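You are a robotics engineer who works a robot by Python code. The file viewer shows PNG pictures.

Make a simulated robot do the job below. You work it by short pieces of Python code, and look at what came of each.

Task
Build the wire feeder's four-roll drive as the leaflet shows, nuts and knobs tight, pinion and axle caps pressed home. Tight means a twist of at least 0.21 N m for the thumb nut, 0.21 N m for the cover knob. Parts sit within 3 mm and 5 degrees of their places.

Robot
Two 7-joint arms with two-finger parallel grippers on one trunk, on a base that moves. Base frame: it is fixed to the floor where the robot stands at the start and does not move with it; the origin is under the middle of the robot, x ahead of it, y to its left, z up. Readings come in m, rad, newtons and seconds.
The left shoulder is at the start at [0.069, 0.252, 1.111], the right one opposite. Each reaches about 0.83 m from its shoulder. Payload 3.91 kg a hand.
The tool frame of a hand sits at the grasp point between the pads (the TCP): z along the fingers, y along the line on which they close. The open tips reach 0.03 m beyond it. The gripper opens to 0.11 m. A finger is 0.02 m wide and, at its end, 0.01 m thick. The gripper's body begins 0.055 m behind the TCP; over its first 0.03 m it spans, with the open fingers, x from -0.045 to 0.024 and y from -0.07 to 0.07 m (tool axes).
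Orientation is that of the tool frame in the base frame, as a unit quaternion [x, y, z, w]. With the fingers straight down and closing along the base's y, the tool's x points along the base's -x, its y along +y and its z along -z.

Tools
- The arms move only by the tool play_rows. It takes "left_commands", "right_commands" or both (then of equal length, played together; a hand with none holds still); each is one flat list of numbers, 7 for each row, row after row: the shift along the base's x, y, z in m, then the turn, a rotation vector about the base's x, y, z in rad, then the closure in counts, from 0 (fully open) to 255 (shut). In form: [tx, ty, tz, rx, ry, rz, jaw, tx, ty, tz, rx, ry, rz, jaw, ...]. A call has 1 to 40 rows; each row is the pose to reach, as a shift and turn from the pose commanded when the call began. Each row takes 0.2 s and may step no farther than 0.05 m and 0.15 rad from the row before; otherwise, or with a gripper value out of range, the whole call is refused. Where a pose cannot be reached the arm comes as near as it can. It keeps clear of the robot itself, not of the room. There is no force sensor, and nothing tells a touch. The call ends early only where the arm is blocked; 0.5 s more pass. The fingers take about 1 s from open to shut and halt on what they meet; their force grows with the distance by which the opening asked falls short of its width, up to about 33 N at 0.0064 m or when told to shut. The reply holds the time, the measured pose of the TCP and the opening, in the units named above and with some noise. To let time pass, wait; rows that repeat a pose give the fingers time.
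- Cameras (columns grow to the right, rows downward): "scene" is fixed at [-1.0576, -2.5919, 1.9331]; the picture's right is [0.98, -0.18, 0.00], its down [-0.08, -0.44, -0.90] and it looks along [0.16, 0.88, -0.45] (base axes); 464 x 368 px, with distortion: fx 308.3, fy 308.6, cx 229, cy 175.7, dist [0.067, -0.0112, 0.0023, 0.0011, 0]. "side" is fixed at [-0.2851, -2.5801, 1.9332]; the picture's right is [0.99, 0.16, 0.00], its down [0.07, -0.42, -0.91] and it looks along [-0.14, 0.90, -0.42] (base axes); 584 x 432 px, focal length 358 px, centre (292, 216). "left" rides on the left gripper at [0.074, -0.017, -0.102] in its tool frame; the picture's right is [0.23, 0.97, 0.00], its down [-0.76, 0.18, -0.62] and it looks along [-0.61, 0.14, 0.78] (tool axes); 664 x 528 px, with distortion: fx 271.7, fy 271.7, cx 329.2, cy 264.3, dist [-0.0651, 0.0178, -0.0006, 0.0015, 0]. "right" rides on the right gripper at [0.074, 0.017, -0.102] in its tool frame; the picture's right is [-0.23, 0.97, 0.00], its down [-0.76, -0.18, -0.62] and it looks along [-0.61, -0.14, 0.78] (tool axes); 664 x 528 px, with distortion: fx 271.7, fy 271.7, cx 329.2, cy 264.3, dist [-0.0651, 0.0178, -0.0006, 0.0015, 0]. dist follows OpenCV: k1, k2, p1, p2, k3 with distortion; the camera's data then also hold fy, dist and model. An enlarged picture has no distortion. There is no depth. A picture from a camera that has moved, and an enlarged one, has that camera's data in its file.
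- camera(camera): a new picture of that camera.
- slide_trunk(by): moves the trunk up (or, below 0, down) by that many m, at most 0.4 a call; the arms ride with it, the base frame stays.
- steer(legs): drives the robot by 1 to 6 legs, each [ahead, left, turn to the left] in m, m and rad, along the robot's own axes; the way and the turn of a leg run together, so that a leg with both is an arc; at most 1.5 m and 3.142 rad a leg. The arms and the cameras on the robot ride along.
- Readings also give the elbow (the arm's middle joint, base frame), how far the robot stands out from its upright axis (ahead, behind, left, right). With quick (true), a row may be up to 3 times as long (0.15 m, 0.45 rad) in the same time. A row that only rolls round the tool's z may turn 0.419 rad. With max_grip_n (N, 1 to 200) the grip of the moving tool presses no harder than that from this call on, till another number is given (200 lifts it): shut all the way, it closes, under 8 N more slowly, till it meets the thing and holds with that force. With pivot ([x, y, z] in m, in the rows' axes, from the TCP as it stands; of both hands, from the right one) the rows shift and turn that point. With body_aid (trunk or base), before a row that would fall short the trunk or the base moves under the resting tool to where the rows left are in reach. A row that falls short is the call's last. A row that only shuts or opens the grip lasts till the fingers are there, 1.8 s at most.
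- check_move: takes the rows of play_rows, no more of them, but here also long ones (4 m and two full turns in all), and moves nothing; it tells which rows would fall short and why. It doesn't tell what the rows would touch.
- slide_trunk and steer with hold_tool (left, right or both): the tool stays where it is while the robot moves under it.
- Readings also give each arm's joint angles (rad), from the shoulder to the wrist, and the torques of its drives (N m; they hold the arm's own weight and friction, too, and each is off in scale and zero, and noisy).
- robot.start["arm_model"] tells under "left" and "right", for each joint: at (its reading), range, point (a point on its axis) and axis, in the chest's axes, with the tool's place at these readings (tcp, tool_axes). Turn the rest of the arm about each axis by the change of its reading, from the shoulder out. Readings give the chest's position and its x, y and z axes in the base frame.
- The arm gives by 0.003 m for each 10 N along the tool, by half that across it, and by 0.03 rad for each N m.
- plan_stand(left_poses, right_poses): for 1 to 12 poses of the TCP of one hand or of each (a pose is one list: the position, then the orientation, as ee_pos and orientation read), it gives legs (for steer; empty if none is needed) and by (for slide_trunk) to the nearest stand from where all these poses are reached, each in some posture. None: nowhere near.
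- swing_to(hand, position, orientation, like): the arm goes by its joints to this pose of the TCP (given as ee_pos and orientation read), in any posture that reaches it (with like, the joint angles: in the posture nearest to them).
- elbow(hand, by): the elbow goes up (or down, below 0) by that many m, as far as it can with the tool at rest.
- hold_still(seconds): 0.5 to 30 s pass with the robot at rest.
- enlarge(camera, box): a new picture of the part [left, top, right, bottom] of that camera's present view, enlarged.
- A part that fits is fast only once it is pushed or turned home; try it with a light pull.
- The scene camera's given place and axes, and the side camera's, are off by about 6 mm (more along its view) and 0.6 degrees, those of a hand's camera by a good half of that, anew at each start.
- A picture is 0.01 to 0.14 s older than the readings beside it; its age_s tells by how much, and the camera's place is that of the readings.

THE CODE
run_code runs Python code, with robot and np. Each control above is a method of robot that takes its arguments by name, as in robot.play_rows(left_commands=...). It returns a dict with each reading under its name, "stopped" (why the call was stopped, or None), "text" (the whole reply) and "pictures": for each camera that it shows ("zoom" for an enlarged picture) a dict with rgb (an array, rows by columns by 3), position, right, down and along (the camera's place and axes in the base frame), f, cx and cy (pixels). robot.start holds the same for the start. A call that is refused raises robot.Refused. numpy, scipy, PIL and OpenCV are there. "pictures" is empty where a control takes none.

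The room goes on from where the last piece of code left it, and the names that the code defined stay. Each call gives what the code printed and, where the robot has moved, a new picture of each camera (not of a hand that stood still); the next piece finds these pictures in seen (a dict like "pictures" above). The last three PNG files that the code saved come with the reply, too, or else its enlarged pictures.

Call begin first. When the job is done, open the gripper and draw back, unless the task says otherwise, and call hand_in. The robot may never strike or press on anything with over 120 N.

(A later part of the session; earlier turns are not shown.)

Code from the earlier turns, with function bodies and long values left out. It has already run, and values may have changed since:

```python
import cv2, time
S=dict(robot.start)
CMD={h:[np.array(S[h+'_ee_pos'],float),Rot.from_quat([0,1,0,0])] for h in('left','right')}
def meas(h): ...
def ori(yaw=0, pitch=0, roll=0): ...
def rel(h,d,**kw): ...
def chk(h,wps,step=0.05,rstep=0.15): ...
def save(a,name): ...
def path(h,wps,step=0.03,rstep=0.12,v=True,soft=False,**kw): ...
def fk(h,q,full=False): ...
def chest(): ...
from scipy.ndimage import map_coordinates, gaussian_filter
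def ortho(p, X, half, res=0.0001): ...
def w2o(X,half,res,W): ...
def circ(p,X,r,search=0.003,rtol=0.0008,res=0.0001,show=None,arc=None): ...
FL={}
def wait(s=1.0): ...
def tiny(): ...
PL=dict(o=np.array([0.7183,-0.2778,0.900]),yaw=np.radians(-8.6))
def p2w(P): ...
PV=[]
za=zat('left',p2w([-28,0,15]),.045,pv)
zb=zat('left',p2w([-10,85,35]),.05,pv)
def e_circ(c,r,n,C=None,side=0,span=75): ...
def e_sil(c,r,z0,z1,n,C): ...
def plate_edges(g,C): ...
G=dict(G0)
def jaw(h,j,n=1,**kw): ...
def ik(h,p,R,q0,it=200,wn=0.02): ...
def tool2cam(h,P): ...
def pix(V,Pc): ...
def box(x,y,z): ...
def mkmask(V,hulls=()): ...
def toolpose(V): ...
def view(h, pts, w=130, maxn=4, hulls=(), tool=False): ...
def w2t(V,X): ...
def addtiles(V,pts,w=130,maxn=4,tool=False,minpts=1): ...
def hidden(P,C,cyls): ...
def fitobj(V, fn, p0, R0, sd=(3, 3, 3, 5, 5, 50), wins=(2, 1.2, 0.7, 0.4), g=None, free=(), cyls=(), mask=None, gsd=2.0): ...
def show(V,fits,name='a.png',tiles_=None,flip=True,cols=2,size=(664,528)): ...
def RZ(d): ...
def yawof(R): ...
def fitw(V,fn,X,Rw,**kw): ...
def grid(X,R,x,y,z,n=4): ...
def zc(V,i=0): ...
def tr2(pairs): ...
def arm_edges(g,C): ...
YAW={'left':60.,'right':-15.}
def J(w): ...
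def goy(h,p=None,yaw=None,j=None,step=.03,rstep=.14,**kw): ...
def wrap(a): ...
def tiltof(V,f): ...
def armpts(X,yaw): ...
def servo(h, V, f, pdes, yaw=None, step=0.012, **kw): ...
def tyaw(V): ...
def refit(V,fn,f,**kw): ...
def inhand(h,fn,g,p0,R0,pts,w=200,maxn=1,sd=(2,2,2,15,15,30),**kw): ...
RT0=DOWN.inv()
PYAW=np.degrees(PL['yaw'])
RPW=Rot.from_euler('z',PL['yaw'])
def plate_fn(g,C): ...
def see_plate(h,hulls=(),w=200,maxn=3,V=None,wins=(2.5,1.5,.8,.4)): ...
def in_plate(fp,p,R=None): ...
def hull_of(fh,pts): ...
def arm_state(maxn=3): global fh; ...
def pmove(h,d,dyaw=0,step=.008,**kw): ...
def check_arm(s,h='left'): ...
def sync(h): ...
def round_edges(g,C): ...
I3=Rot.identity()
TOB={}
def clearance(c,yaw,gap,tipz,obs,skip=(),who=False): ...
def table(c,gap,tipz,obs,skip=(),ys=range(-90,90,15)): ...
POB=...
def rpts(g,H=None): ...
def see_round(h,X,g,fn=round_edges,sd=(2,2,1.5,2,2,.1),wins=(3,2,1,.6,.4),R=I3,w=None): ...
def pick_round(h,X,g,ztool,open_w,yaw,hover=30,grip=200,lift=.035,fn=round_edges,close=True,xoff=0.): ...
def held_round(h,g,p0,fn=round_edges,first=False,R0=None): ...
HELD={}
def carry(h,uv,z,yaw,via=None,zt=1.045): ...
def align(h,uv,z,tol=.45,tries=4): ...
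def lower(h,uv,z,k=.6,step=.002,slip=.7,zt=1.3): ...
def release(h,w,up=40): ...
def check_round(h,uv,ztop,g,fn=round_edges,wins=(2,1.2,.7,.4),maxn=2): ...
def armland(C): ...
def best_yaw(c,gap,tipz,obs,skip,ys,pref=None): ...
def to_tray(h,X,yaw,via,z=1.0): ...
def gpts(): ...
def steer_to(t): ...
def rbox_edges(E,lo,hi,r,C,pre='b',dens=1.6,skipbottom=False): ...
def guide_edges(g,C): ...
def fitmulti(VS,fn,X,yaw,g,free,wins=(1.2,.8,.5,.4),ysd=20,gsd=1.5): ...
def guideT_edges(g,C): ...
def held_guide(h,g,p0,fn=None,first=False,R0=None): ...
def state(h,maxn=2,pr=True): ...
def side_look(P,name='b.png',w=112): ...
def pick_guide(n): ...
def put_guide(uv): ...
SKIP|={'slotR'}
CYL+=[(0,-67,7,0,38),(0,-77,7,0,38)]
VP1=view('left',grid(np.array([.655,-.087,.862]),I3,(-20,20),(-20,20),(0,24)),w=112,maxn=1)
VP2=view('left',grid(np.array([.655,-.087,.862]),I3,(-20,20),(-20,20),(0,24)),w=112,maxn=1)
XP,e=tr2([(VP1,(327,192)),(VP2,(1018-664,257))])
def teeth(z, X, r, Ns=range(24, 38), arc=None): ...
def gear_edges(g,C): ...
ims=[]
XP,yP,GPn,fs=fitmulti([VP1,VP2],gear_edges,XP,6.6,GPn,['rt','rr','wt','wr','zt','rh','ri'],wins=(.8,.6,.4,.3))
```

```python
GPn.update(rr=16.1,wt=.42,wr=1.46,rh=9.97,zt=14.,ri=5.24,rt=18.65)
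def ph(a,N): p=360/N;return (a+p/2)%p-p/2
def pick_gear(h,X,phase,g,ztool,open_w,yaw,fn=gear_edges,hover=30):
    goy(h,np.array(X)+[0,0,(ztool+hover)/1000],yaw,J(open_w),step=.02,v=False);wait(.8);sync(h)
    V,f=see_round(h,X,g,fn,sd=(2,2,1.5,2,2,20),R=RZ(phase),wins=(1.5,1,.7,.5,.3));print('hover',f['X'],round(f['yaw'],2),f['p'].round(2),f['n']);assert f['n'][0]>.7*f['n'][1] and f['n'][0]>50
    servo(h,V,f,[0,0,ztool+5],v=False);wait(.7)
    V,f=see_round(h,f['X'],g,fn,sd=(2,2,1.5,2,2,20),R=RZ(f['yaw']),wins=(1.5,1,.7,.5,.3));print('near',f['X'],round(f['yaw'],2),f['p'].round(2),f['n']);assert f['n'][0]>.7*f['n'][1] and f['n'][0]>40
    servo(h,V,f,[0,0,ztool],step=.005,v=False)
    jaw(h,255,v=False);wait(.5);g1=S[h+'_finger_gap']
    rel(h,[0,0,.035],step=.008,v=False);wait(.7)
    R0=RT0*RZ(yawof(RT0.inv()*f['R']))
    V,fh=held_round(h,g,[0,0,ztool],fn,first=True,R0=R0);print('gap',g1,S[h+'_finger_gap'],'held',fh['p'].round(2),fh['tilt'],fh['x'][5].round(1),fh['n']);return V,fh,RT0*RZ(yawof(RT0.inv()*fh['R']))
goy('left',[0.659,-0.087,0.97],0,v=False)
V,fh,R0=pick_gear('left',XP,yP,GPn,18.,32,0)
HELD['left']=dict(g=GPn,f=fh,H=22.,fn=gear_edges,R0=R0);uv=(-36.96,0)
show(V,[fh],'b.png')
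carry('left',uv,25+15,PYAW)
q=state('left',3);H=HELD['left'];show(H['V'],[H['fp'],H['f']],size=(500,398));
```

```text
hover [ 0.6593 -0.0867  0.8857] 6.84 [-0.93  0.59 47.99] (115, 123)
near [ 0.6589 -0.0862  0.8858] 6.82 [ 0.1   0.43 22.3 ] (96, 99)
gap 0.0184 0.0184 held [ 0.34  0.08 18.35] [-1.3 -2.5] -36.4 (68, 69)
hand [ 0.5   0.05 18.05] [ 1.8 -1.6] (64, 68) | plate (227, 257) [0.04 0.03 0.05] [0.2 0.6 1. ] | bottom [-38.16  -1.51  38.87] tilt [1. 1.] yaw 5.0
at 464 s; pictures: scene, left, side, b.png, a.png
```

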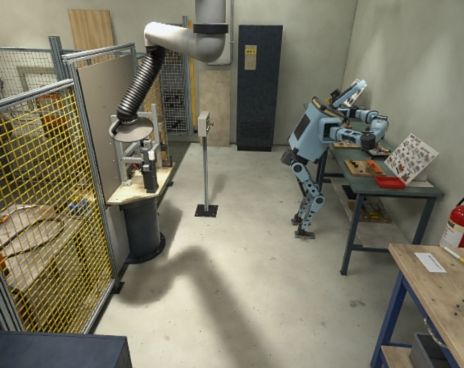

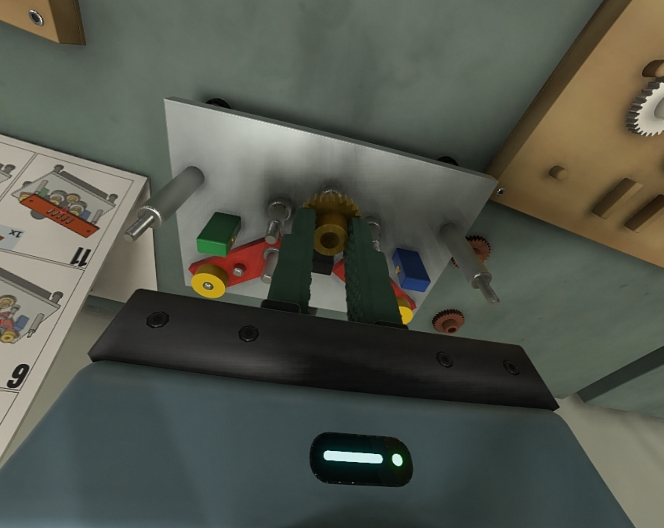

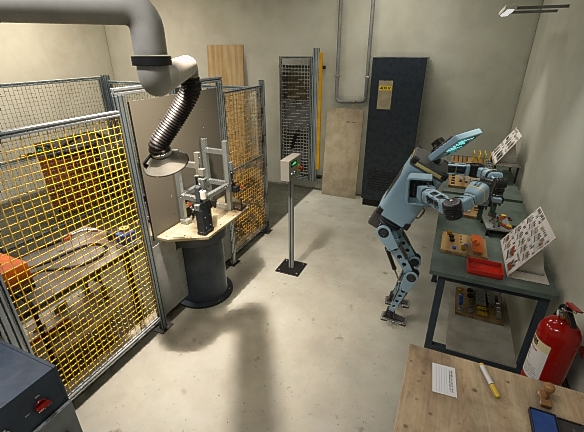

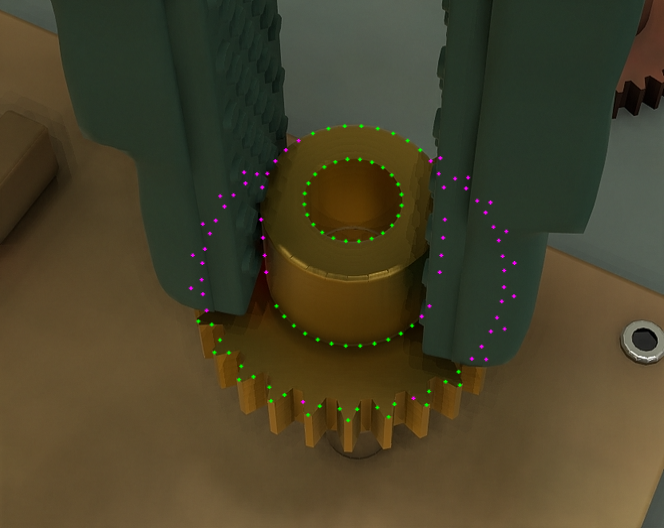

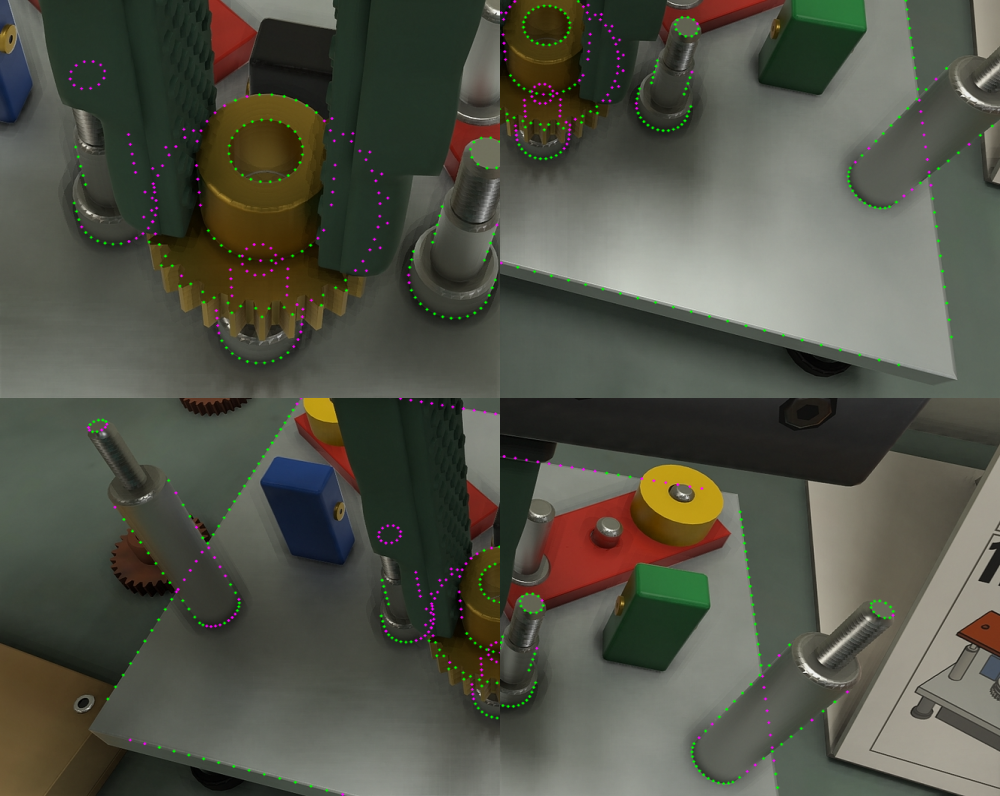

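```python
assert align('left',uv,27,.5)
def zerr(h): return (meas(h)[0]-CMD[h][0])[2]*1000
print('zerr',zerr('left'),S['left_joint torques'])
for z in(21,17,13,9.5):
    ok=lower('left',uv,z,step=.0015);print(z,ok,'zerr',round(zerr('left'),1),S['left_joint torques'])
    if not ok: break
show(H['V'],[],tiles_=[0]);
```

```text
hand [ 0.51  0.05 18.03] [ 2.5 -1.5] (65, 69) | plate (195, 225) [0.04 0.03 0.06] [0.3 1.3 0.1] | bottom [-37.12  -0.47  33.62] tilt [1. 2.] yaw 4.9
hand [ 0.48  0.05 18.08] [ 0.9 -1.3] (65, 69) | plate (182, 218) [0.04 0.03 0.05] [-0.5  0.4  0.4] | bottom [-36.71   0.43  26.81] tilt [2. 2.] yaw 5.0
zerr -0.4832706031047129 [17.41, 1.2, 10.19, 2.67, -0.01, -0.18, -0.07]
hand [ 0.58  0.03 17.9 ] [ 2.9 -1.8] (66, 69) | plate (181, 210) [0.04 0.03 0.06] [0.8 0.4 1.2] | bottom [-36.9    0.08  21.85] tilt [0. 2.] yaw 4.9
21 True zerr 1.4 [17.42, 2.41, 10.14, 2.56, -0.04, -0.17, -0.07]
hand [ 0.58  0.03 17.9 ] [ 2.5 -2.7] (68, 69) | plate (163, 194) [0.04 0.04 0.06] [-0.   1.4 -0.4] | bottom [-36.97   0.15  16.92] tilt [1. 1.] yaw 4.9
17 True zerr -0.5 [17.59, 1.66, 10.25, 2.72, -0.05, -0.19, -0.06]
hand [ 0.58  0.04 17.91] [ 3.3 -1.8] (68, 69) | plate (161, 189) [0.04 0.04 0.06] [-0.2  0.6 -0.1] | bottom [-37.01   0.16  12.64] tilt [-0.  1.] yaw 5.0
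13 True zerr -0.9 [17.14, 1.29, 10.1, 2.72, -0.04, -0.15, -0.08]
hand [ 0.57  0.03 17.92] [ 3.1 -2. ] (67, 70) | plate (153, 184) [0.04 0.04 0.06] [-0.8  0.9  0.2] | bottom [-37.01   0.13   9.69] tilt [1. 1.] yaw 4.9
9.5 True zerr -0.6 [17.06, 1.54, 10.0, 2.69, 0.0, -0.19, -0.08]
at 473 s; pictures: scene, left, side, a.png
```

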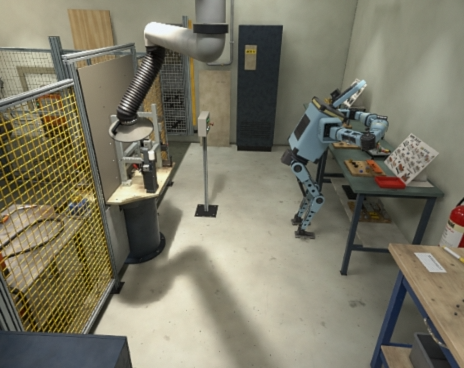

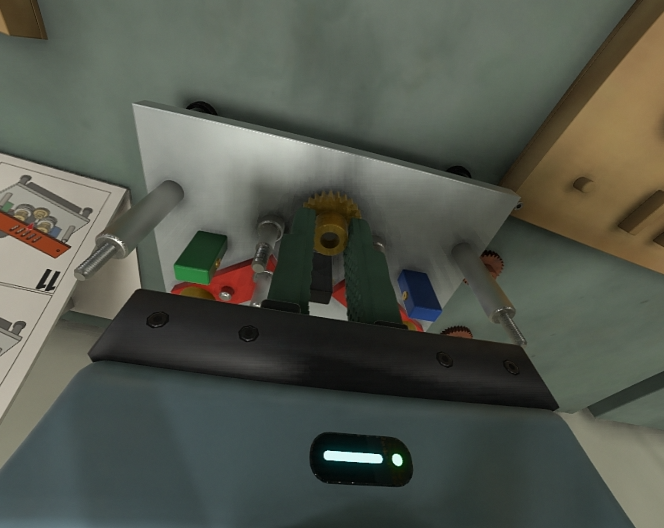

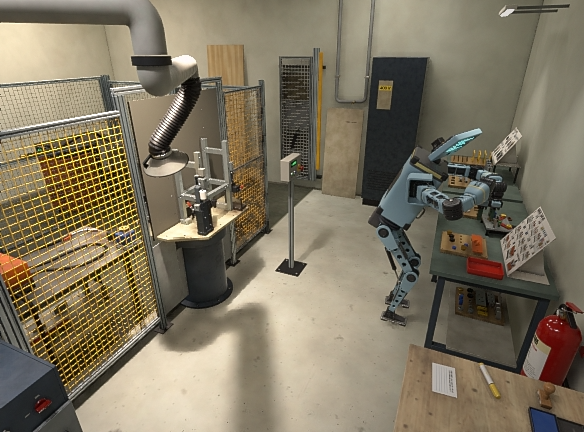

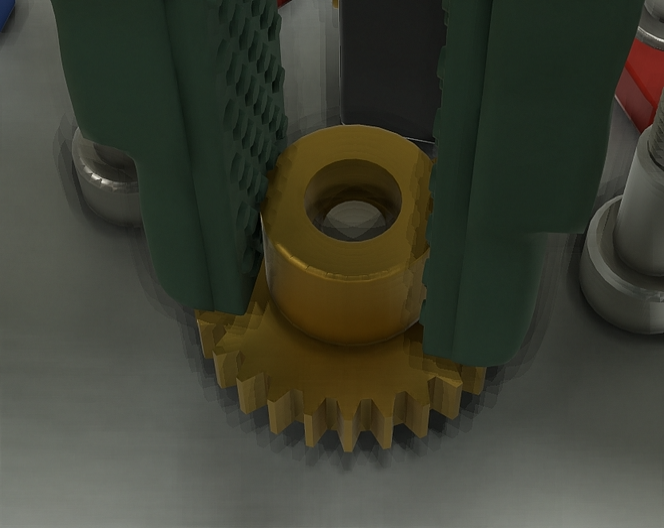

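```python
def jac(h):
    P,RR_,ax,pt=fk(h,S[h+'_joint angles'],True);c,C=chest()
    return np.vstack([C@np.cross(ax,P-pt).T,C@ax.T])
def tq(h): return np.array(S[h+'_joint torques'],float)
def force(h,t0):
    Jm=jac(h)[:3];d=tq(h)-t0;w=np.array([1,1,1,1,2,2,0.]);return np.linalg.lstsq((Jm*w).T,d*w,rcond=None)[0].round(1)
t0=tq('left');zc0=CMD['left'][0][2];q0=H['q'][2]
for i in range(7):
    pmove('left',[0,0,-1.5],step=.00075,v=False);wait(.6);q=state('left',pr=False)
    print('cmd',round(q0+(CMD['left'][0][2]-zc0)*1000,1),'bottom',q.round(2),'inhand',H['f']['p'].round(2),'F',force('left',t0))
tiny()
```

```text
cmd 8.2 bottom [-36.99   0.11   9.66] inhand [ 0.56  0.04 17.94] F [ 0.   0.  -2.4]
cmd 6.7 bottom [-37.16  -0.14   9.67] inhand [ 0.58  0.04 17.93] F [ 0.1 -0.5 -5.8]
cmd 5.2 bottom [-37.16  -0.14   9.67] inhand [ 0.57  0.04 17.93] F [ 0.  -1.  -7.5]
cmd 3.7 bottom [-37.14  -0.15   9.63] inhand [ 0.55  0.05 17.98] F [  2.3  -2.1 -11. ]
cmd 2.2 bottom [-37.17  -0.14   9.66] inhand [ 0.57  0.05 17.94] F [  2.6  -2.5 -12.6]
cmd 0.7 bottom [-37.13  -0.13   9.62] inhand [ 0.55  0.05 17.96] F [  0.3  -2.3 -15.9]
cmd -0.8 bottom [-37.16  -0.13   9.7 ] inhand [ 0.57  0.05 17.78] F [  0.6  -2.6 -17.4]
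at 481 s; pictures: scene, side, z.png
```

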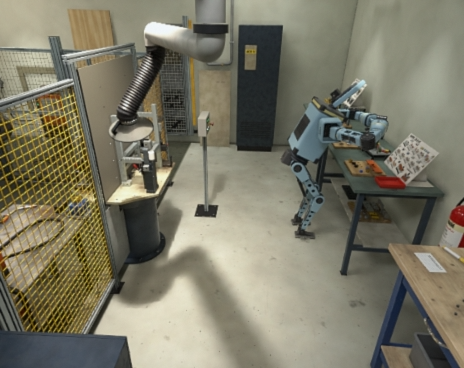

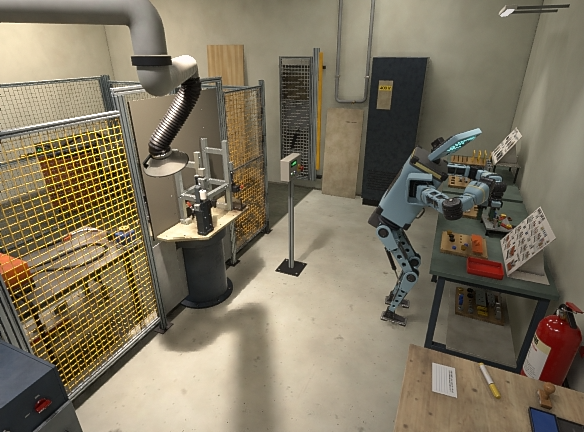

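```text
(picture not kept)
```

```python
pmove('left',[0,0,9.5],step=.003,v=False)
print(chk('right',[([0.56,-0.45,1.02],ori(20,15),J(22)),([0.595,-0.425,0.965],ori(40,42),J(22))]))
path('right',[([0.56,-0.45,1.02],ori(20,15),J(22)),([0.595,-0.425,0.965],ori(40,42),J(22))]);wait()
VR=view('right',p2w(box((-55,-19),(-18,18),(0,35))),w=112,maxn=1);show(VR,[]);
```

```text
every row is in reach
right p=[ 0.5966 -0.4246  0.9645] err_mm=[ 1.6  0.4 -0.5] rerr=[ 0.1 -0.1 -0.3] gap=0.0216 q=[ 1.65  1.08 -1.33  2.28 -1.96  0.91 -2.82]
at 486 s; pictures: scene, right, side, a.png
```

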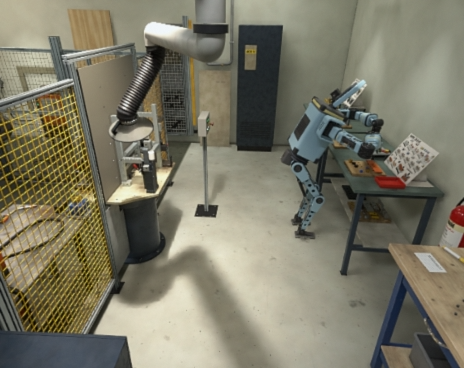

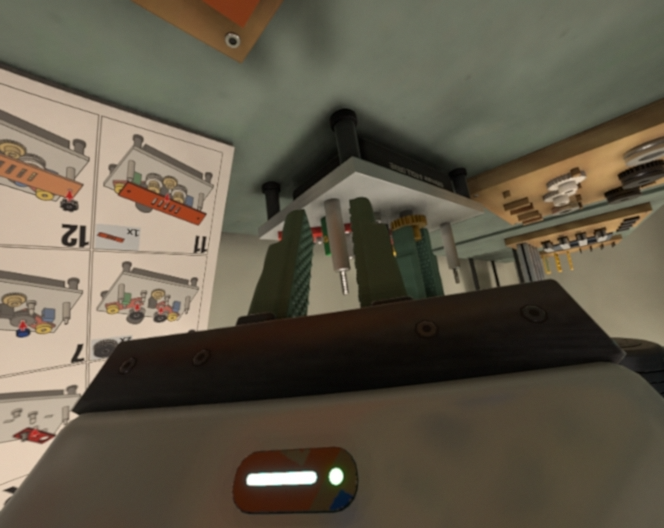

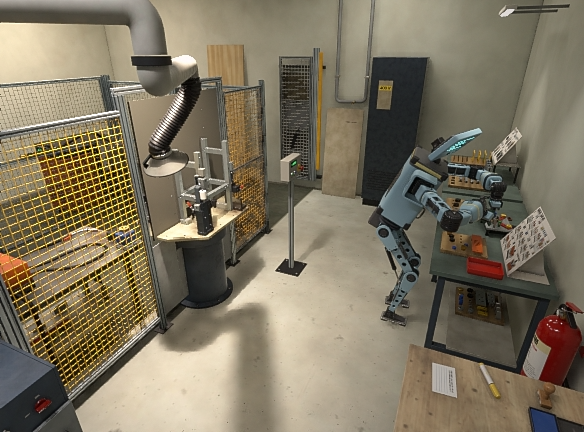

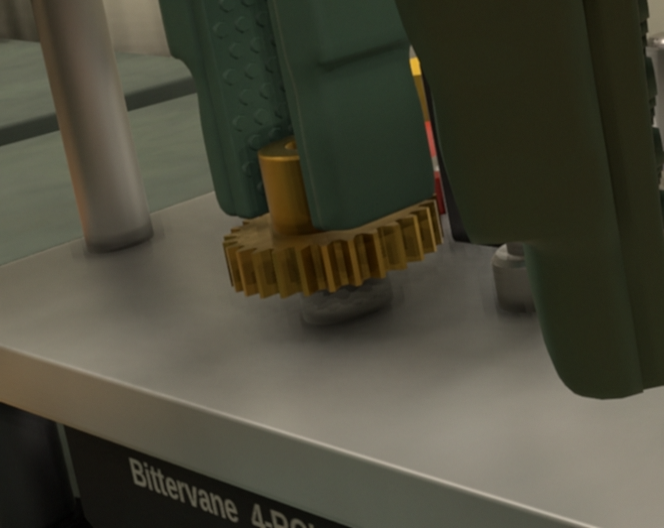

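```python
Vb=dict(PV[5]);Vb['z']=[dict(za),dict(zb),dict(zc_) ] if 0 else list(PV[5]['z']);Vb['tp']=toolpose(Vb);Vb['mask']=mkmask(Vb)
fpb=fitw(Vb,lambda g,C:plate_edges(g,C),PL['o'],RPW,g=G,sd=(1.2,1.2,1.2,1.3,1.3,1.5));print(fpb['n'])
def drawP(V,z,fp,sets,scale=1):
    im=cv2.resize(z['rgb'],None,fx=scale,fy=scale,interpolation=cv2.INTER_CUBIC)
    for P,col in sets:
        Pc=tool2cam(V['h'],fp['R'].apply(P)+fp['p']);u=(Pc[:,:2]/Pc[:,2:]*z['f']+[z['cx'],z['cy']]+.5)*scale-.5
        for a in u: cv2.circle(im,(int(round(a[0]*8)),int(round(a[1]*8))),8,col,-1,cv2.LINE_AA,3)
    return im
C=fpb['C'];sets=[]
for u,v in((-36.96,0),(-19.97,34),(-19.97,-34)):
    sets+=[(e_circ([u,v,0],8,14,C,1)[0],(0,255,0)),(e_circ([u,v,9],5,9,C,1)[0],(255,0,0)),(e_circ([u,v,8],8,14,C,1)[0],(0,255,255))]
im=drawP(Vb,za,fpb,sets,2)[::-1,::-1];save(im[0:800,100:1200],'a.png')
```

```text
(418, 469)
at 486 s; pictures: a.png
```

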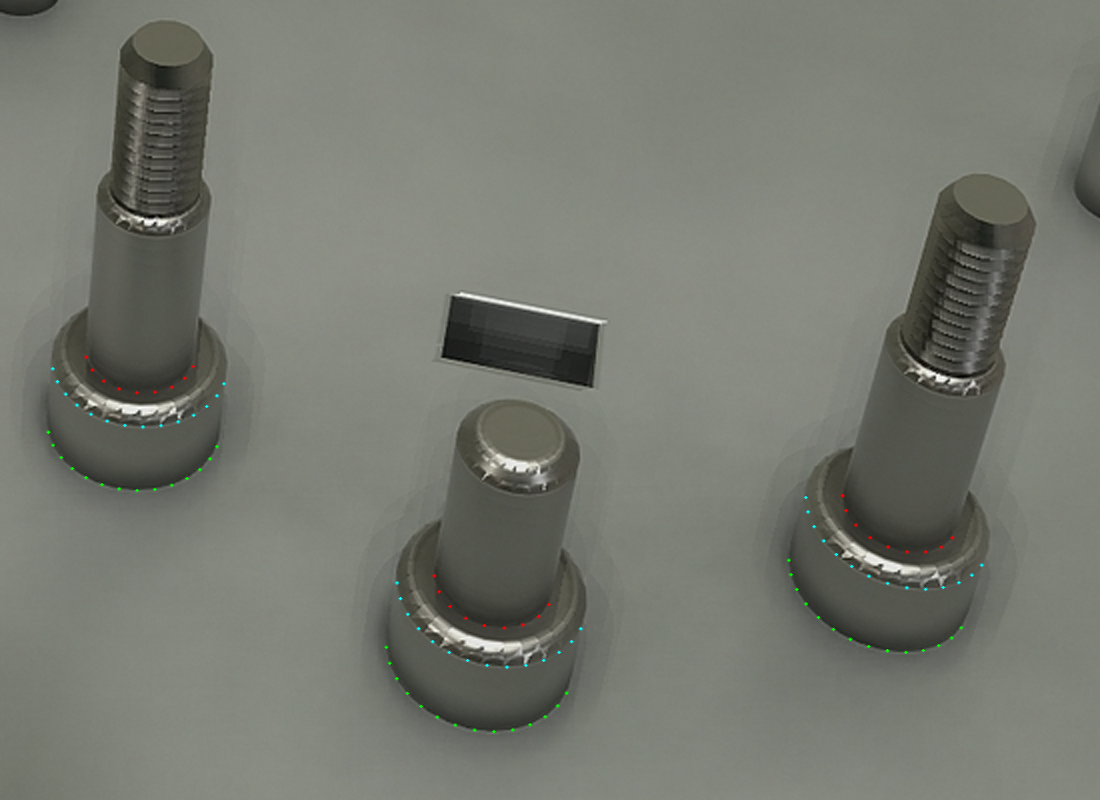

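```python
def probe(h,dz,n,t0,qref,zref):
    for i in range(n):
        pmove(h,[0,0,dz],step=abs(dz)/2000,v=False);wait(.6);q=state(h,pr=False)
        print('cmd',round(qref+(CMD[h][0][2]-zref)*1000,1),'bottom',q.round(2),'inhand',HELD[h]['f']['p'].round(2),'F',force(h,t0))
probe('left',2,3,t0,q0,zc0)
tiny()
```

```text
cmd 10.7 bottom [-37.12  -0.1    9.63] inhand [ 0.54  0.06 17.85] F [0.5 0.  2.5]
cmd 12.7 bottom [-37.12  -0.09   9.59] inhand [ 0.53  0.06 17.89] F [ 1.5 -0.4  7.5]
cmd 14.7 bottom [-36.86  -0.27  14.67] inhand [ 0.55  0.05 17.85] F [ 0.3 -0.4  0.2]
at 490 s; pictures: scene, left, side, z.png
```

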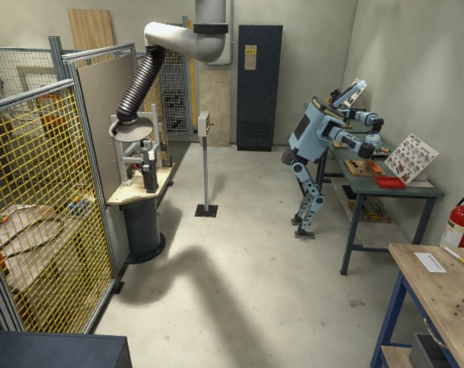

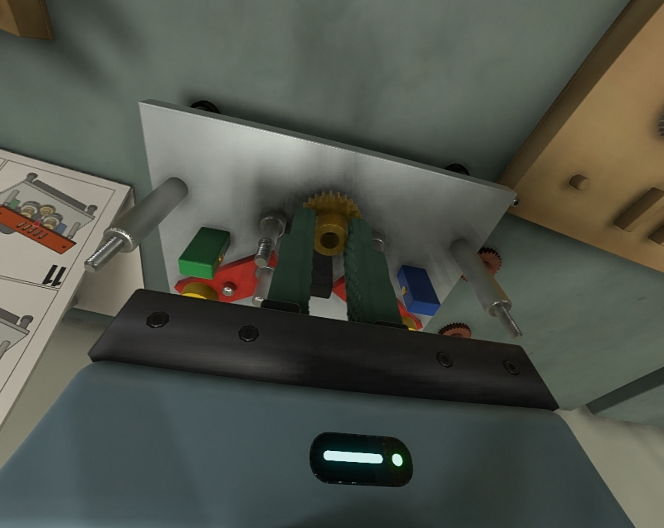

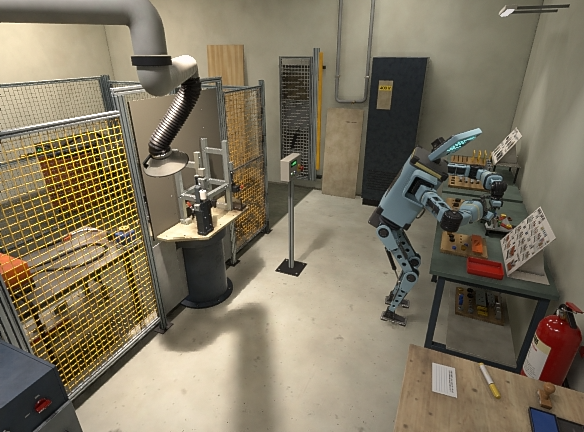

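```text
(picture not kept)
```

```python
pmove('left',[0,0,-5],step=.0015,v=False);wait(.5)
probe('left',-4,4,t0,q0,zc0)
q=H['q'];pmove('left',[0,0,q[2]-(q0+(CMD['left'][0][2]-zc0)*1000)],step=.003,v=False)
probe('left',1.5,1,t0,q0,zc0)
tiny()
```

```text
cmd 5.7 bottom [-37.11  -0.13   9.58] inhand [ 0.52  0.06 17.89] F [ 0.8 -0.7 -5.5]
cmd 1.7 bottom [-37.12  -0.14   9.58] inhand [ 0.51  0.05 17.87] F [  0.8  -0.1 -13.8]
cmd -2.3 bottom [-37.09  -0.12   9.65] inhand [ 0.63  0.05 16.79] F [  1.1  -3.6 -18.4]
cmd -6.3 bottom [-37.08  -0.1    9.57] inhand [ 0.63  0.05 16.23] F [  1.3  -4.1 -24. ]
cmd 11.1 bottom [-37.09  -0.11   9.62] inhand [ 0.66  0.04 16.22] F [1.2 2.5 7.5]
at 499 s; pictures: scene, left, side, z.png
```

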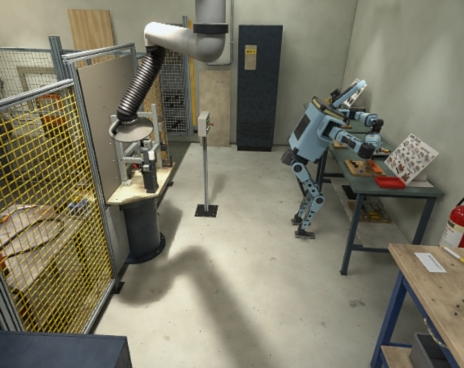

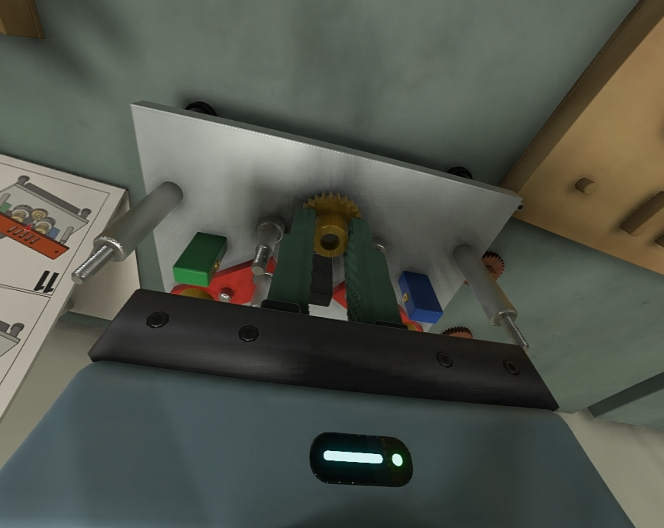

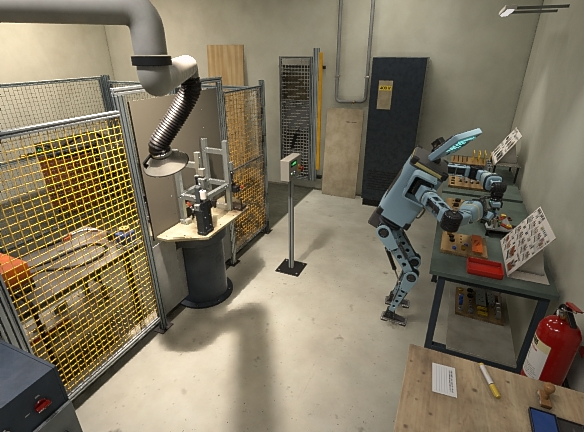

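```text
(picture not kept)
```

```python
pmove('left',[0,0,-3.3],step=.002,v=False);wait(.5);print(force('left',t0))
yq=yawof(H['Rq']);print(yq)
release('left',26,45)
def check_gear(h,uv,ztop,g,phase,fn=gear_edges,maxn=2):
    V=view(h,np.zeros((0,3)),tool=True,maxn=0);P=p2w(rpts(g)*1.1+[uv[0],uv[1],ztop]);u=pix(V,tool2cam(h,w2t(V,P)));addtiles(V,P,int(np.clip(max(np.ptp(u[:,0]),np.ptp(u[:,1])*1.26)+30,112,260)),1)
    V,fp=see_plate(h,V=V,maxn=maxn)
    f=fitobj(V,fn,fp['R'].apply([uv[0],uv[1],ztop])+fp['p'],fp['R']*RZ(phase),g=g,sd=(.4,.4,2,8,8,30),wins=(1,.7,.5,.3))
    q,Rq=in_plate(fp,f['p'],f['R']);f['q']=q;f['Rq']=Rq;f['ph']=yawof(Rq);print('top in plate',q.round(2),'phase',round(f['ph'],2),'tilt',(Rq.apply([0,0,1])[:2]*1000).round(0),f['n'],'plate',fp['n'],fp['x'].round(1));return V,f,fp
SKIP|={'pin'}
V,f,fp=check_gear('left',uv,31.6,GPn,yq);show(V,[f],tiles_=[0]);PHP=f['ph']
CYL+=[(-37,0,17,9.5,17.5),(-37,0,9.5,17,31.5)];POB['pin']=(-37,0,10,31.6);POB['pinG']=(-37,0,18.7,17.6)
```

```text
[1.4 2.1 1.7]
4.845511842162652
top in plate [-37.11  -0.04  31.47] phase 4.97 tilt [1. 0.] (125, 132) plate (203, 229) [-0.   0.8  0.7 -0.7 -0.3  0.2]
at 503 s; pictures: scene, left, side, a.png
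```

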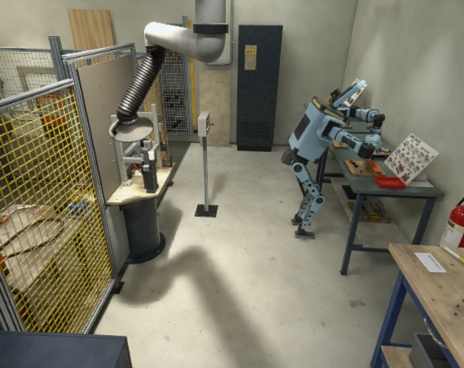

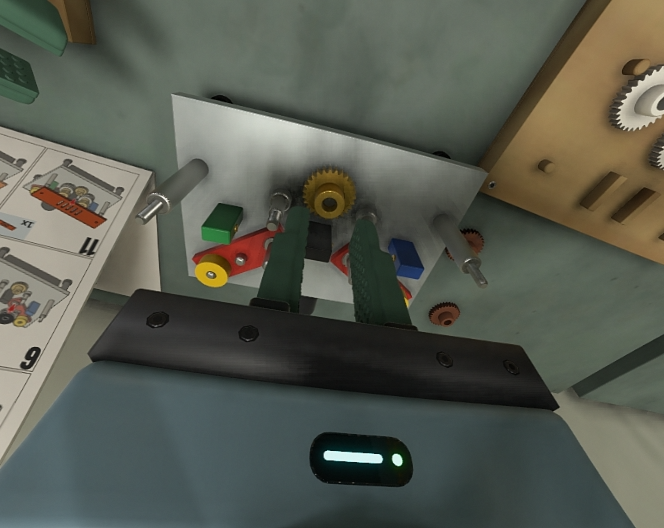

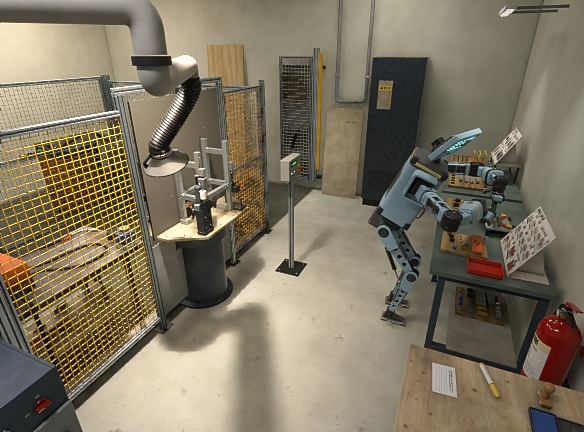

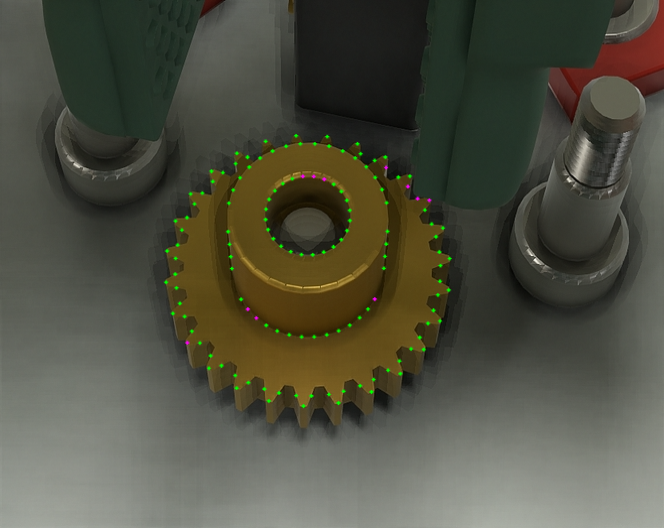

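```python
path('right',[([0.56,-0.45,1.02],ori(20,15),None),([0.50,-0.53,1.06],ori(-15,0),None)]);YAW['right']=-15.
to_tray('left',[0.625,0.01],0,(0.66,-0.12),z=.98);wait()
VW1=view('left',np.zeros((0,3)),tool=True,maxn=0)
for n in('gear1','gear2'): addtiles(VW1,FL[n]+rpts(dict(ro=22),20)/1000,112,1)
for i,n in enumerate(('gear1','gear2')): print(n,teeth(zc(VW1,i),np.r_[FL[n][:2],.8703],20.))
goy('left',[0.60,0.08,.97],120);wait()
VW2=view('left',np.zeros((0,3)),tool=True,maxn=0)
for n in('roll1','roll2'): addtiles(VW2,FL[n]+rpts(dict(ro=22),20)/1000,112,1)
save(np.vstack([show(VW1,[],None),show(VW2,[],None)]),'a.png')
```

```text
right p=[ 0.5006 -0.5298  1.058 ] err_mm=[ 0.6  0.2 -2. ] rerr=[-0.  -0.2 -0.2] gap=0.0216 q=[ 2.05  1.11 -1.27  2.21 -1.36  1.82 -1.98]
gear1 [(np.float64(44.29649212154007), 30, np.float64(0.22632853001248673)), (np.float64(27.3565533819301), 29, np.float64(-5.18630217896356))]
gear2 [(np.float64(23.458372302406957), 31, np.float64(2.067514865631274)), (np.float64(12.027205577974833), 30, np.float64(3.4572648871767844))]
left p=[0.6002 0.0808 0.9695] err_mm=[ 0.2  0.8 -0.5] rerr=[-0.5 -0.4  0.3] gap=0.0257 q=[ 1.9   1.37 -1.42  2.36 -1.56  1.61  0.16]
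at 515 s; pictures: scene, right, left, side, a.png
```

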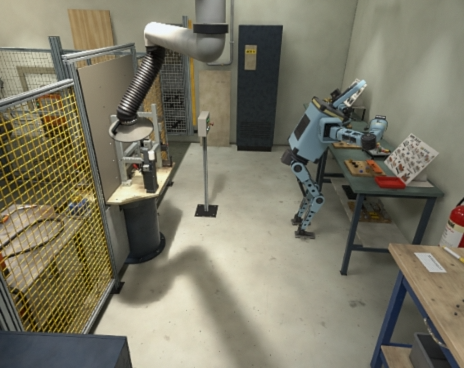

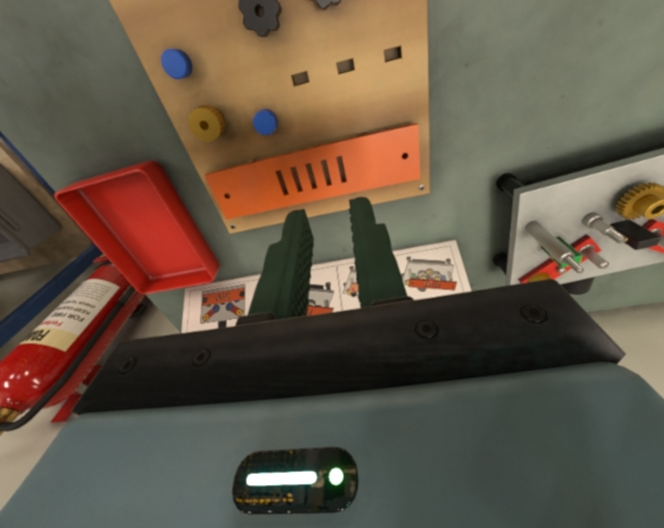

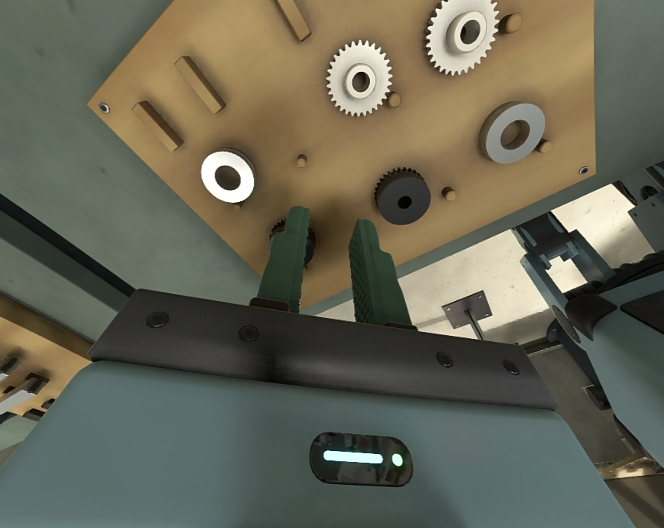

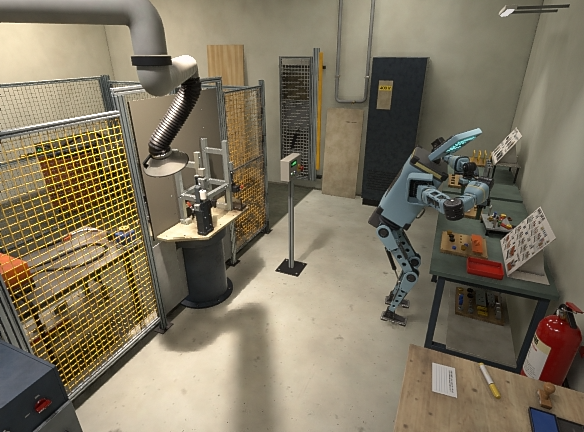

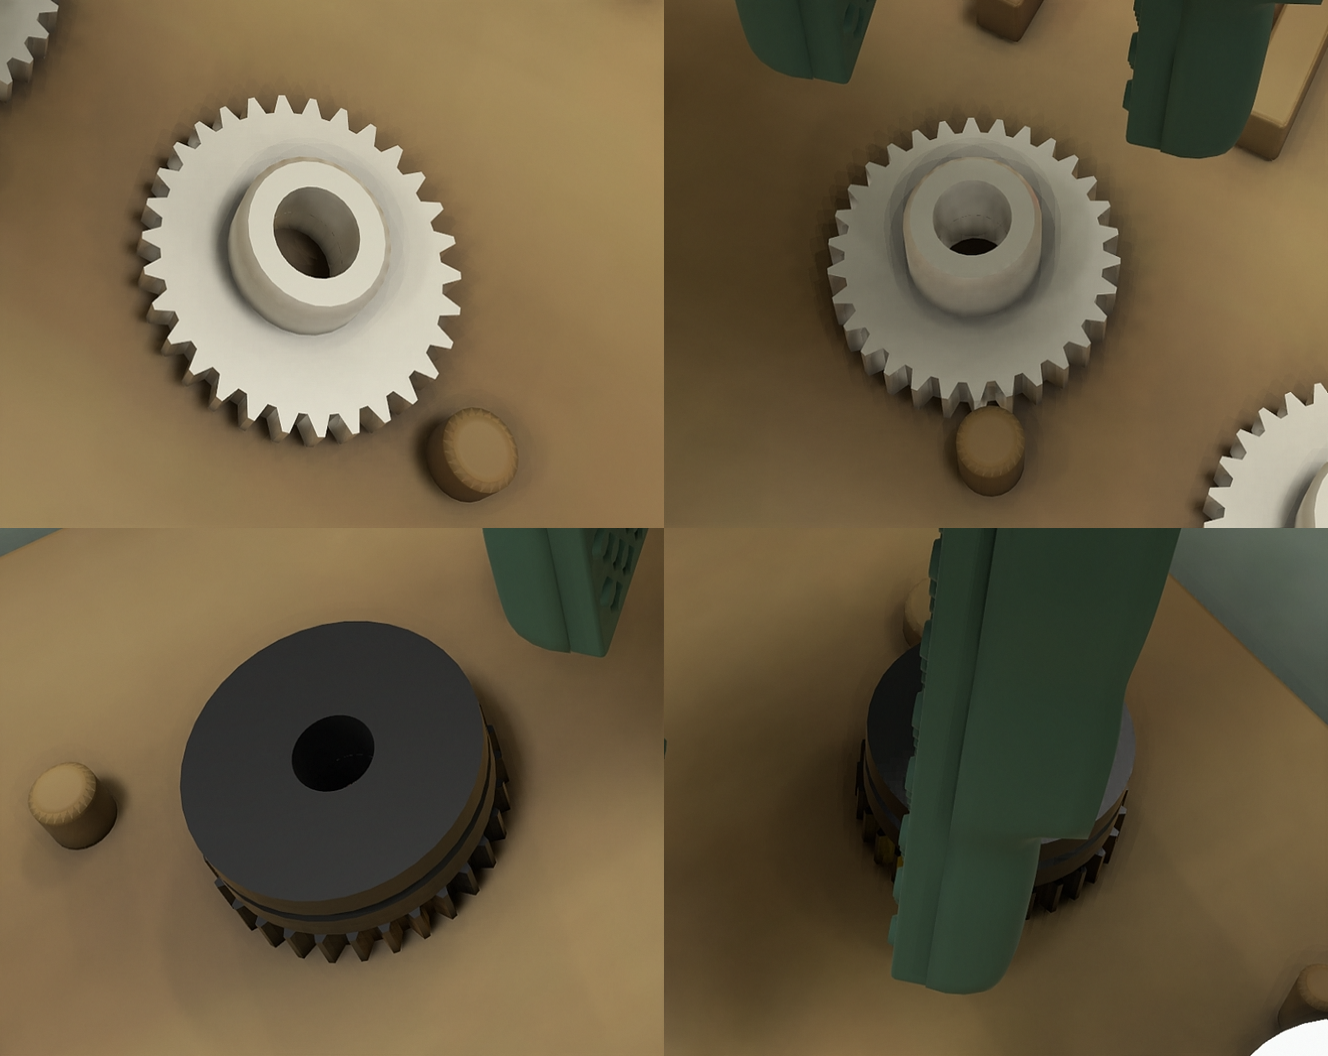

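```python
GW=dict(N=30,rt=20.65,rr=18.1,wt=.42,wr=1.46,zt=12.,rh=9.5,ri=5.35,hc=1.,rmax=21,hb=20,ysd=40)
def scan_phase(V,fn,X,g,n=6,**kw):
    fs=[fitw(V,fn,X,RZ(a),g=g,sd=(2,2,1.,2,2,20),wins=(1,.7,.5,.3),**kw) for a in np.arange(n)*360/g['N']/n];return max(fs,key=lambda f:f['n'][0])
GPH={}
for n in('gear1','gear2'):
    c=circ(zc(VW1,int(n[-1])-1),np.r_[FL[n][:2],.8822],.00535);X=c[0]
    for N in(31,30):
        GW['N']=N;f=scan_phase(VW1,gear_edges,X,GW);print(n,N,f['X'],f['yaw'],f['n'])
    f=fitw(VW1,gear_edges,f['X'],RZ(f['yaw']),g=GW,free=['rt','zt','rh','ri'],sd=(1,1,.5,2,2,20),wins=(.6,.4,.3));print(f['n'],{k:round(float(v),2) for k,v in f['g'].items()});GPH[n]=f
def roll_edges(g,C):
    E={'top':e_circ([0,0,0],g['ro'],48),'hole':e_circ([0,0,0],g['ri'],24)}
    N=30;a=np.arange(N)*2*np.pi/N;er=np.c_[np.cos(a),np.sin(a),0*a];et=np.c_[-np.sin(a),np.cos(a),0*a];z=np.array([0,0,-g['H']]);P=[];T=[]
    for s in(-1,1):
        A=er*g['rr']+et*s*g['wr']+z;B=er*g['rt']+et*s*g['wt']+z;P.append(A*.3+B*.7);T.append((B-A)/np.linalg.norm(B-A,axis=1)[:,None])
    P.append(er*g['rt']+z);T.append(et);P=np.vstack(P);T=np.vstack(T)
    c=(P[:,:2]@C[:2])/np.linalg.norm(P[:,:2],axis=1)/np.linalg.norm(C[:2]);E['teeth']=(np.where((c<.8)[:,None],C+[0,0,1e3],P),T);return E
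GRo=dict(N=30,ro=19.8,ri=5.34,H=20.,rt=20.65,rr=18.1,wt=.42,wr=1.46,rmax=21,hb=20,ysd=40)
f=fitw(VW2,round_edges,FL['roll1'],I3,g=dict(ro=19.8,ri=5.34),sd=(2,2,1,2,2,.1));f=scan_phase(VW2,roll_edges,f['X'],GRo);print(f['X'],f['yaw'],f['n']);fr1=f
save(np.hstack([show(VW1,list(GPH.values()),None),show(VW2,[f],None,tiles_=[0])]),'a.png')
```

```text
gear1 31 [ 0.6058 -0.0399  0.882 ] 3.5717333340031865 (68, 83)
gear1 30 [ 0.6056 -0.0398  0.8832] 12.143390225510268 (132, 149)
(150, 151) {'N': 30.0, 'rt': 20.65, 'rr': 18.1, 'wt': 0.42, 'wr': 1.46, 'zt': 11.34, 'rh': 9.41, 'ri': 5.35, 'hc': 1.0, 'rmax': 21.0, 'hb': 20.0, 'ysd': 40.0}
gear2 31 [0.6321 0.018  0.8822] 4.119367495037168 (60, 85)
gear2 30 [0.6319 0.0179 0.8832] 3.0833687502918243 (120, 140)
(135, 142) {'N': 30.0, 'rt': 20.65, 'rr': 18.1, 'wt': 0.42, 'wr': 1.46, 'zt': 11.33, 'rh': 9.36, 'ri': 5.34, 'hc': 1.0, 'rmax': 21.0, 'hb': 20.0, 'ysd': 40.0}
[0.5506 0.0484 0.8816] -1.642560200623458 (80, 90)
at 515 s; pictures: a.png
```

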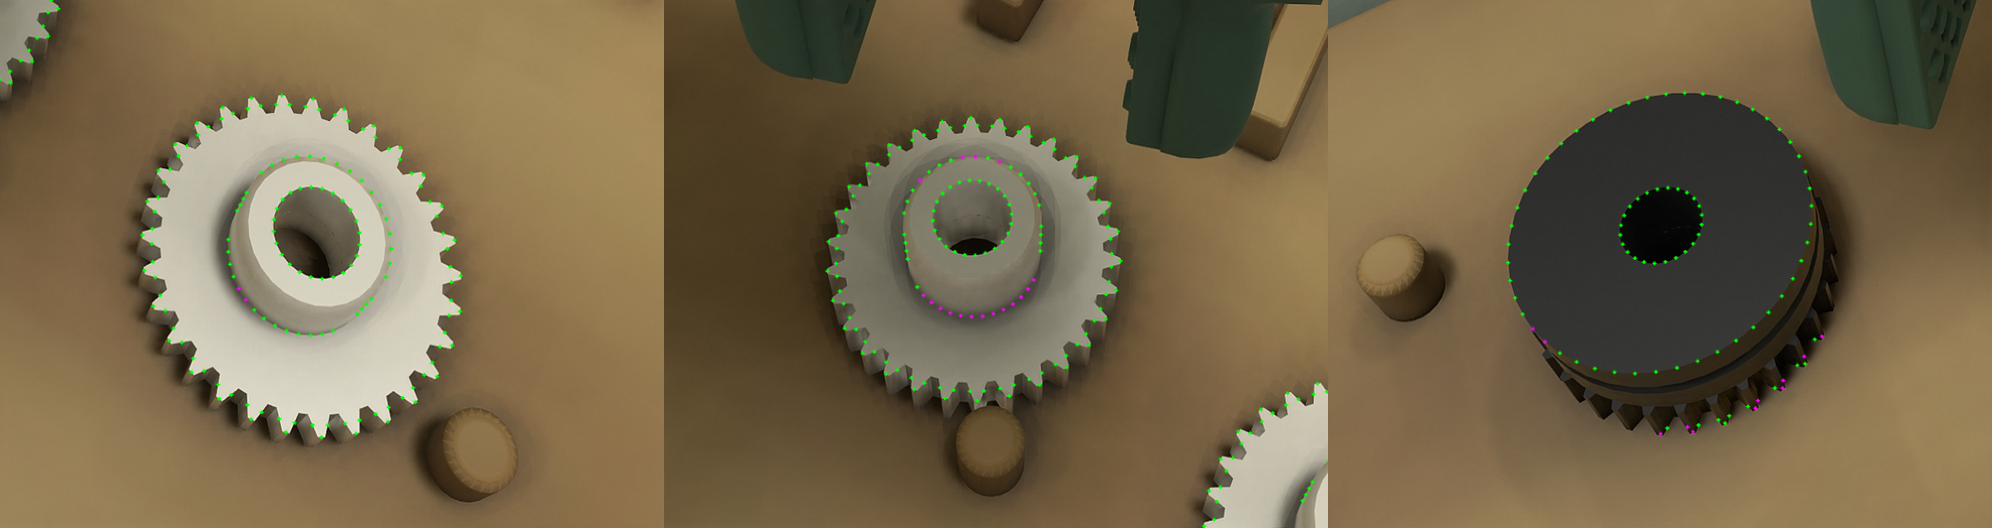

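```python
GW.update(N=30,zt=11.35,rh=9.4)
def meshphase(phi,N1,alpha,N2):
    fr=ph(phi-alpha,N1)/(360/N1);return ph(alpha+180-fr*360/N2+180/N2,N2)
PW={s:meshphase(PHP,27,s*np.degrees(np.arctan2(34,17)),30) for s in(1,-1)};PB={s:meshphase(PW[s],30,0,30) for s in(1,-1)};print(PW,PB)
POB['bushL']=(54.4,83.2,14,22);POB['bushR']=(54.4,-83.2,14,22)
for k in('gL','gM','gR'):
    v={'gL':72,'gM':0,'gR':-72}[k]
    for i,(a,b) in enumerate([(4,8),(4,-8),(-4,8),(-4,-8),(4,0),(-4,0)]): POB[k+str(i+1)]=(a,v+b,2.2,39)
table([20,34],46,19,POB,['axL'],range(-90,90,10));table([20,-34],46,19,POB,['axR'],range(-90,90,10))
for n in('roll1','roll2'): table(FL[n]*1000,48,871.5,TOB,[n])
```

```text
{1: np.float64(2.0498921861545796), -1: np.float64(0.9970866590509075)} {1: np.float64(3.9501078138454204), -1: np.float64(5.002913340949078)}
{-90: -2.0, -80: -2.6, -70: -1.3, -60: -1.9, -50: -2.2, -40: -2.2, -30: -2.2, -20: -2.2, -10: -1.5, 0: 3.3, 10: -2.2, 20: -2.0, 30: -1.7, 40: -2.2, 50: -0.0, 60: 2.0, 70: -1.3, 80: -2.6}
{-90: -2.0, -80: -2.6, -70: -1.3, -60: 2.0, -50: -0.0, -40: -2.2, -30: -1.7, -20: -2.0, -10: -2.2, 0: 3.3, 10: -1.5, 20: -2.2, 30: -2.2, 40: -2.2, 50: -2.2, 60: -1.9, 70: -1.3, 80: -2.6}
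{-90: 14.2, -75: 6.6, -60: -1.5, -45: -0.3, -30: -0.9, -15: 2.1, 0: 10.6, 15: 17.4, 30: 24.1, 45: 30.0, 60: 27.6, 75: 20.8}
{-90: 15.6, -75: 14.4, -60: 15.8, -45: 22.6, -30: 31.1, -15: 37.8, 0: 35.5, 15: 32.8, 30: 28.3, 45: 22.0, 60: 17.6, 75: 14.1}
at 515 s; pictures: none, as the robot has not moved
```

```python
LPOSES={'roll1':([.55,.048,.90],30),'roll1up':([.55,.048,1.04],30),'ring1':([.53,-.036,.895],0),'roll2':([.586,.143,.9],0),'axR':([.732,-.314,.95],-8),'axRup':([.732,-.314,1.05],-8),'drvR':([.693,-.308,.95],-8)}
c0,C0=chest();hd=S['robot x, y, heading'][2];c_save=list(S['chest position']);print(c_save)
for back,left in[(0,0),(.03,0),(.04,-.02),(.05,-.04),(.04,-.06),(.05,0)]:
    S['chest position']=list(c0+RZ(np.degrees(hd)).apply([-back,left,0]));out=[]
    for n,(p,y) in LPOSES.items():
        q,e=ik('left',p,ori(y),[2.0,.9,-1.5,1.9,-1.5,1.65,-1.9+np.radians(y+12)]);out.append(f"{n}:{'X' if e>.05 else ''}{q[1]:.1f}/{q[3]:.2f}")
    print(back,left,' '.join(out))
S['chest position']=c_save
```

```text
[0.2264, -0.1772, 1.1606]
0 0 roll1:1.3/2.50 roll1up:1.3/2.49 ring1:1.0/2.50 roll2:1.6/2.35 axR:0.0/1.11 axRup:0.0/1.07 drvR:0.1/1.32
0.03 0 roll1:1.3/2.40 roll1up:1.2/2.39 ring1:1.0/2.40 roll2:1.5/2.25 axR:-0.0/0.91 axRup:-0.1/0.85 drvR:0.0/1.16
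0.04 -0.02 roll1:1.3/2.36 roll1up:1.3/2.35 ring1:1.0/2.37 roll2:1.5/2.19 axR:-0.0/0.91 axRup:-0.0/0.85 drvR:0.1/1.17
0.05 -0.04 roll1:1.3/2.31 roll1up:1.3/2.30 ring1:1.1/2.34 roll2:1.5/2.12 axR:0.0/0.90 axRup:0.0/0.84 drvR:0.1/1.16
0.04 -0.06 roll1:1.4/2.32 roll1up:1.4/2.31 ring1:1.1/2.38 roll2:1.6/2.11 axR:0.1/1.04 axRup:0.1/0.99 drvR:0.2/1.27
0.05 0 roll1:1.2/2.34 roll1up:1.2/2.32 ring1:0.9/2.33 roll2:1.4/2.19 axR:-0.1/0.73 axRup:-0.1/0.65 drvR:0.0/1.04
at 515 s; pictures: none, as the robot has not moved
```

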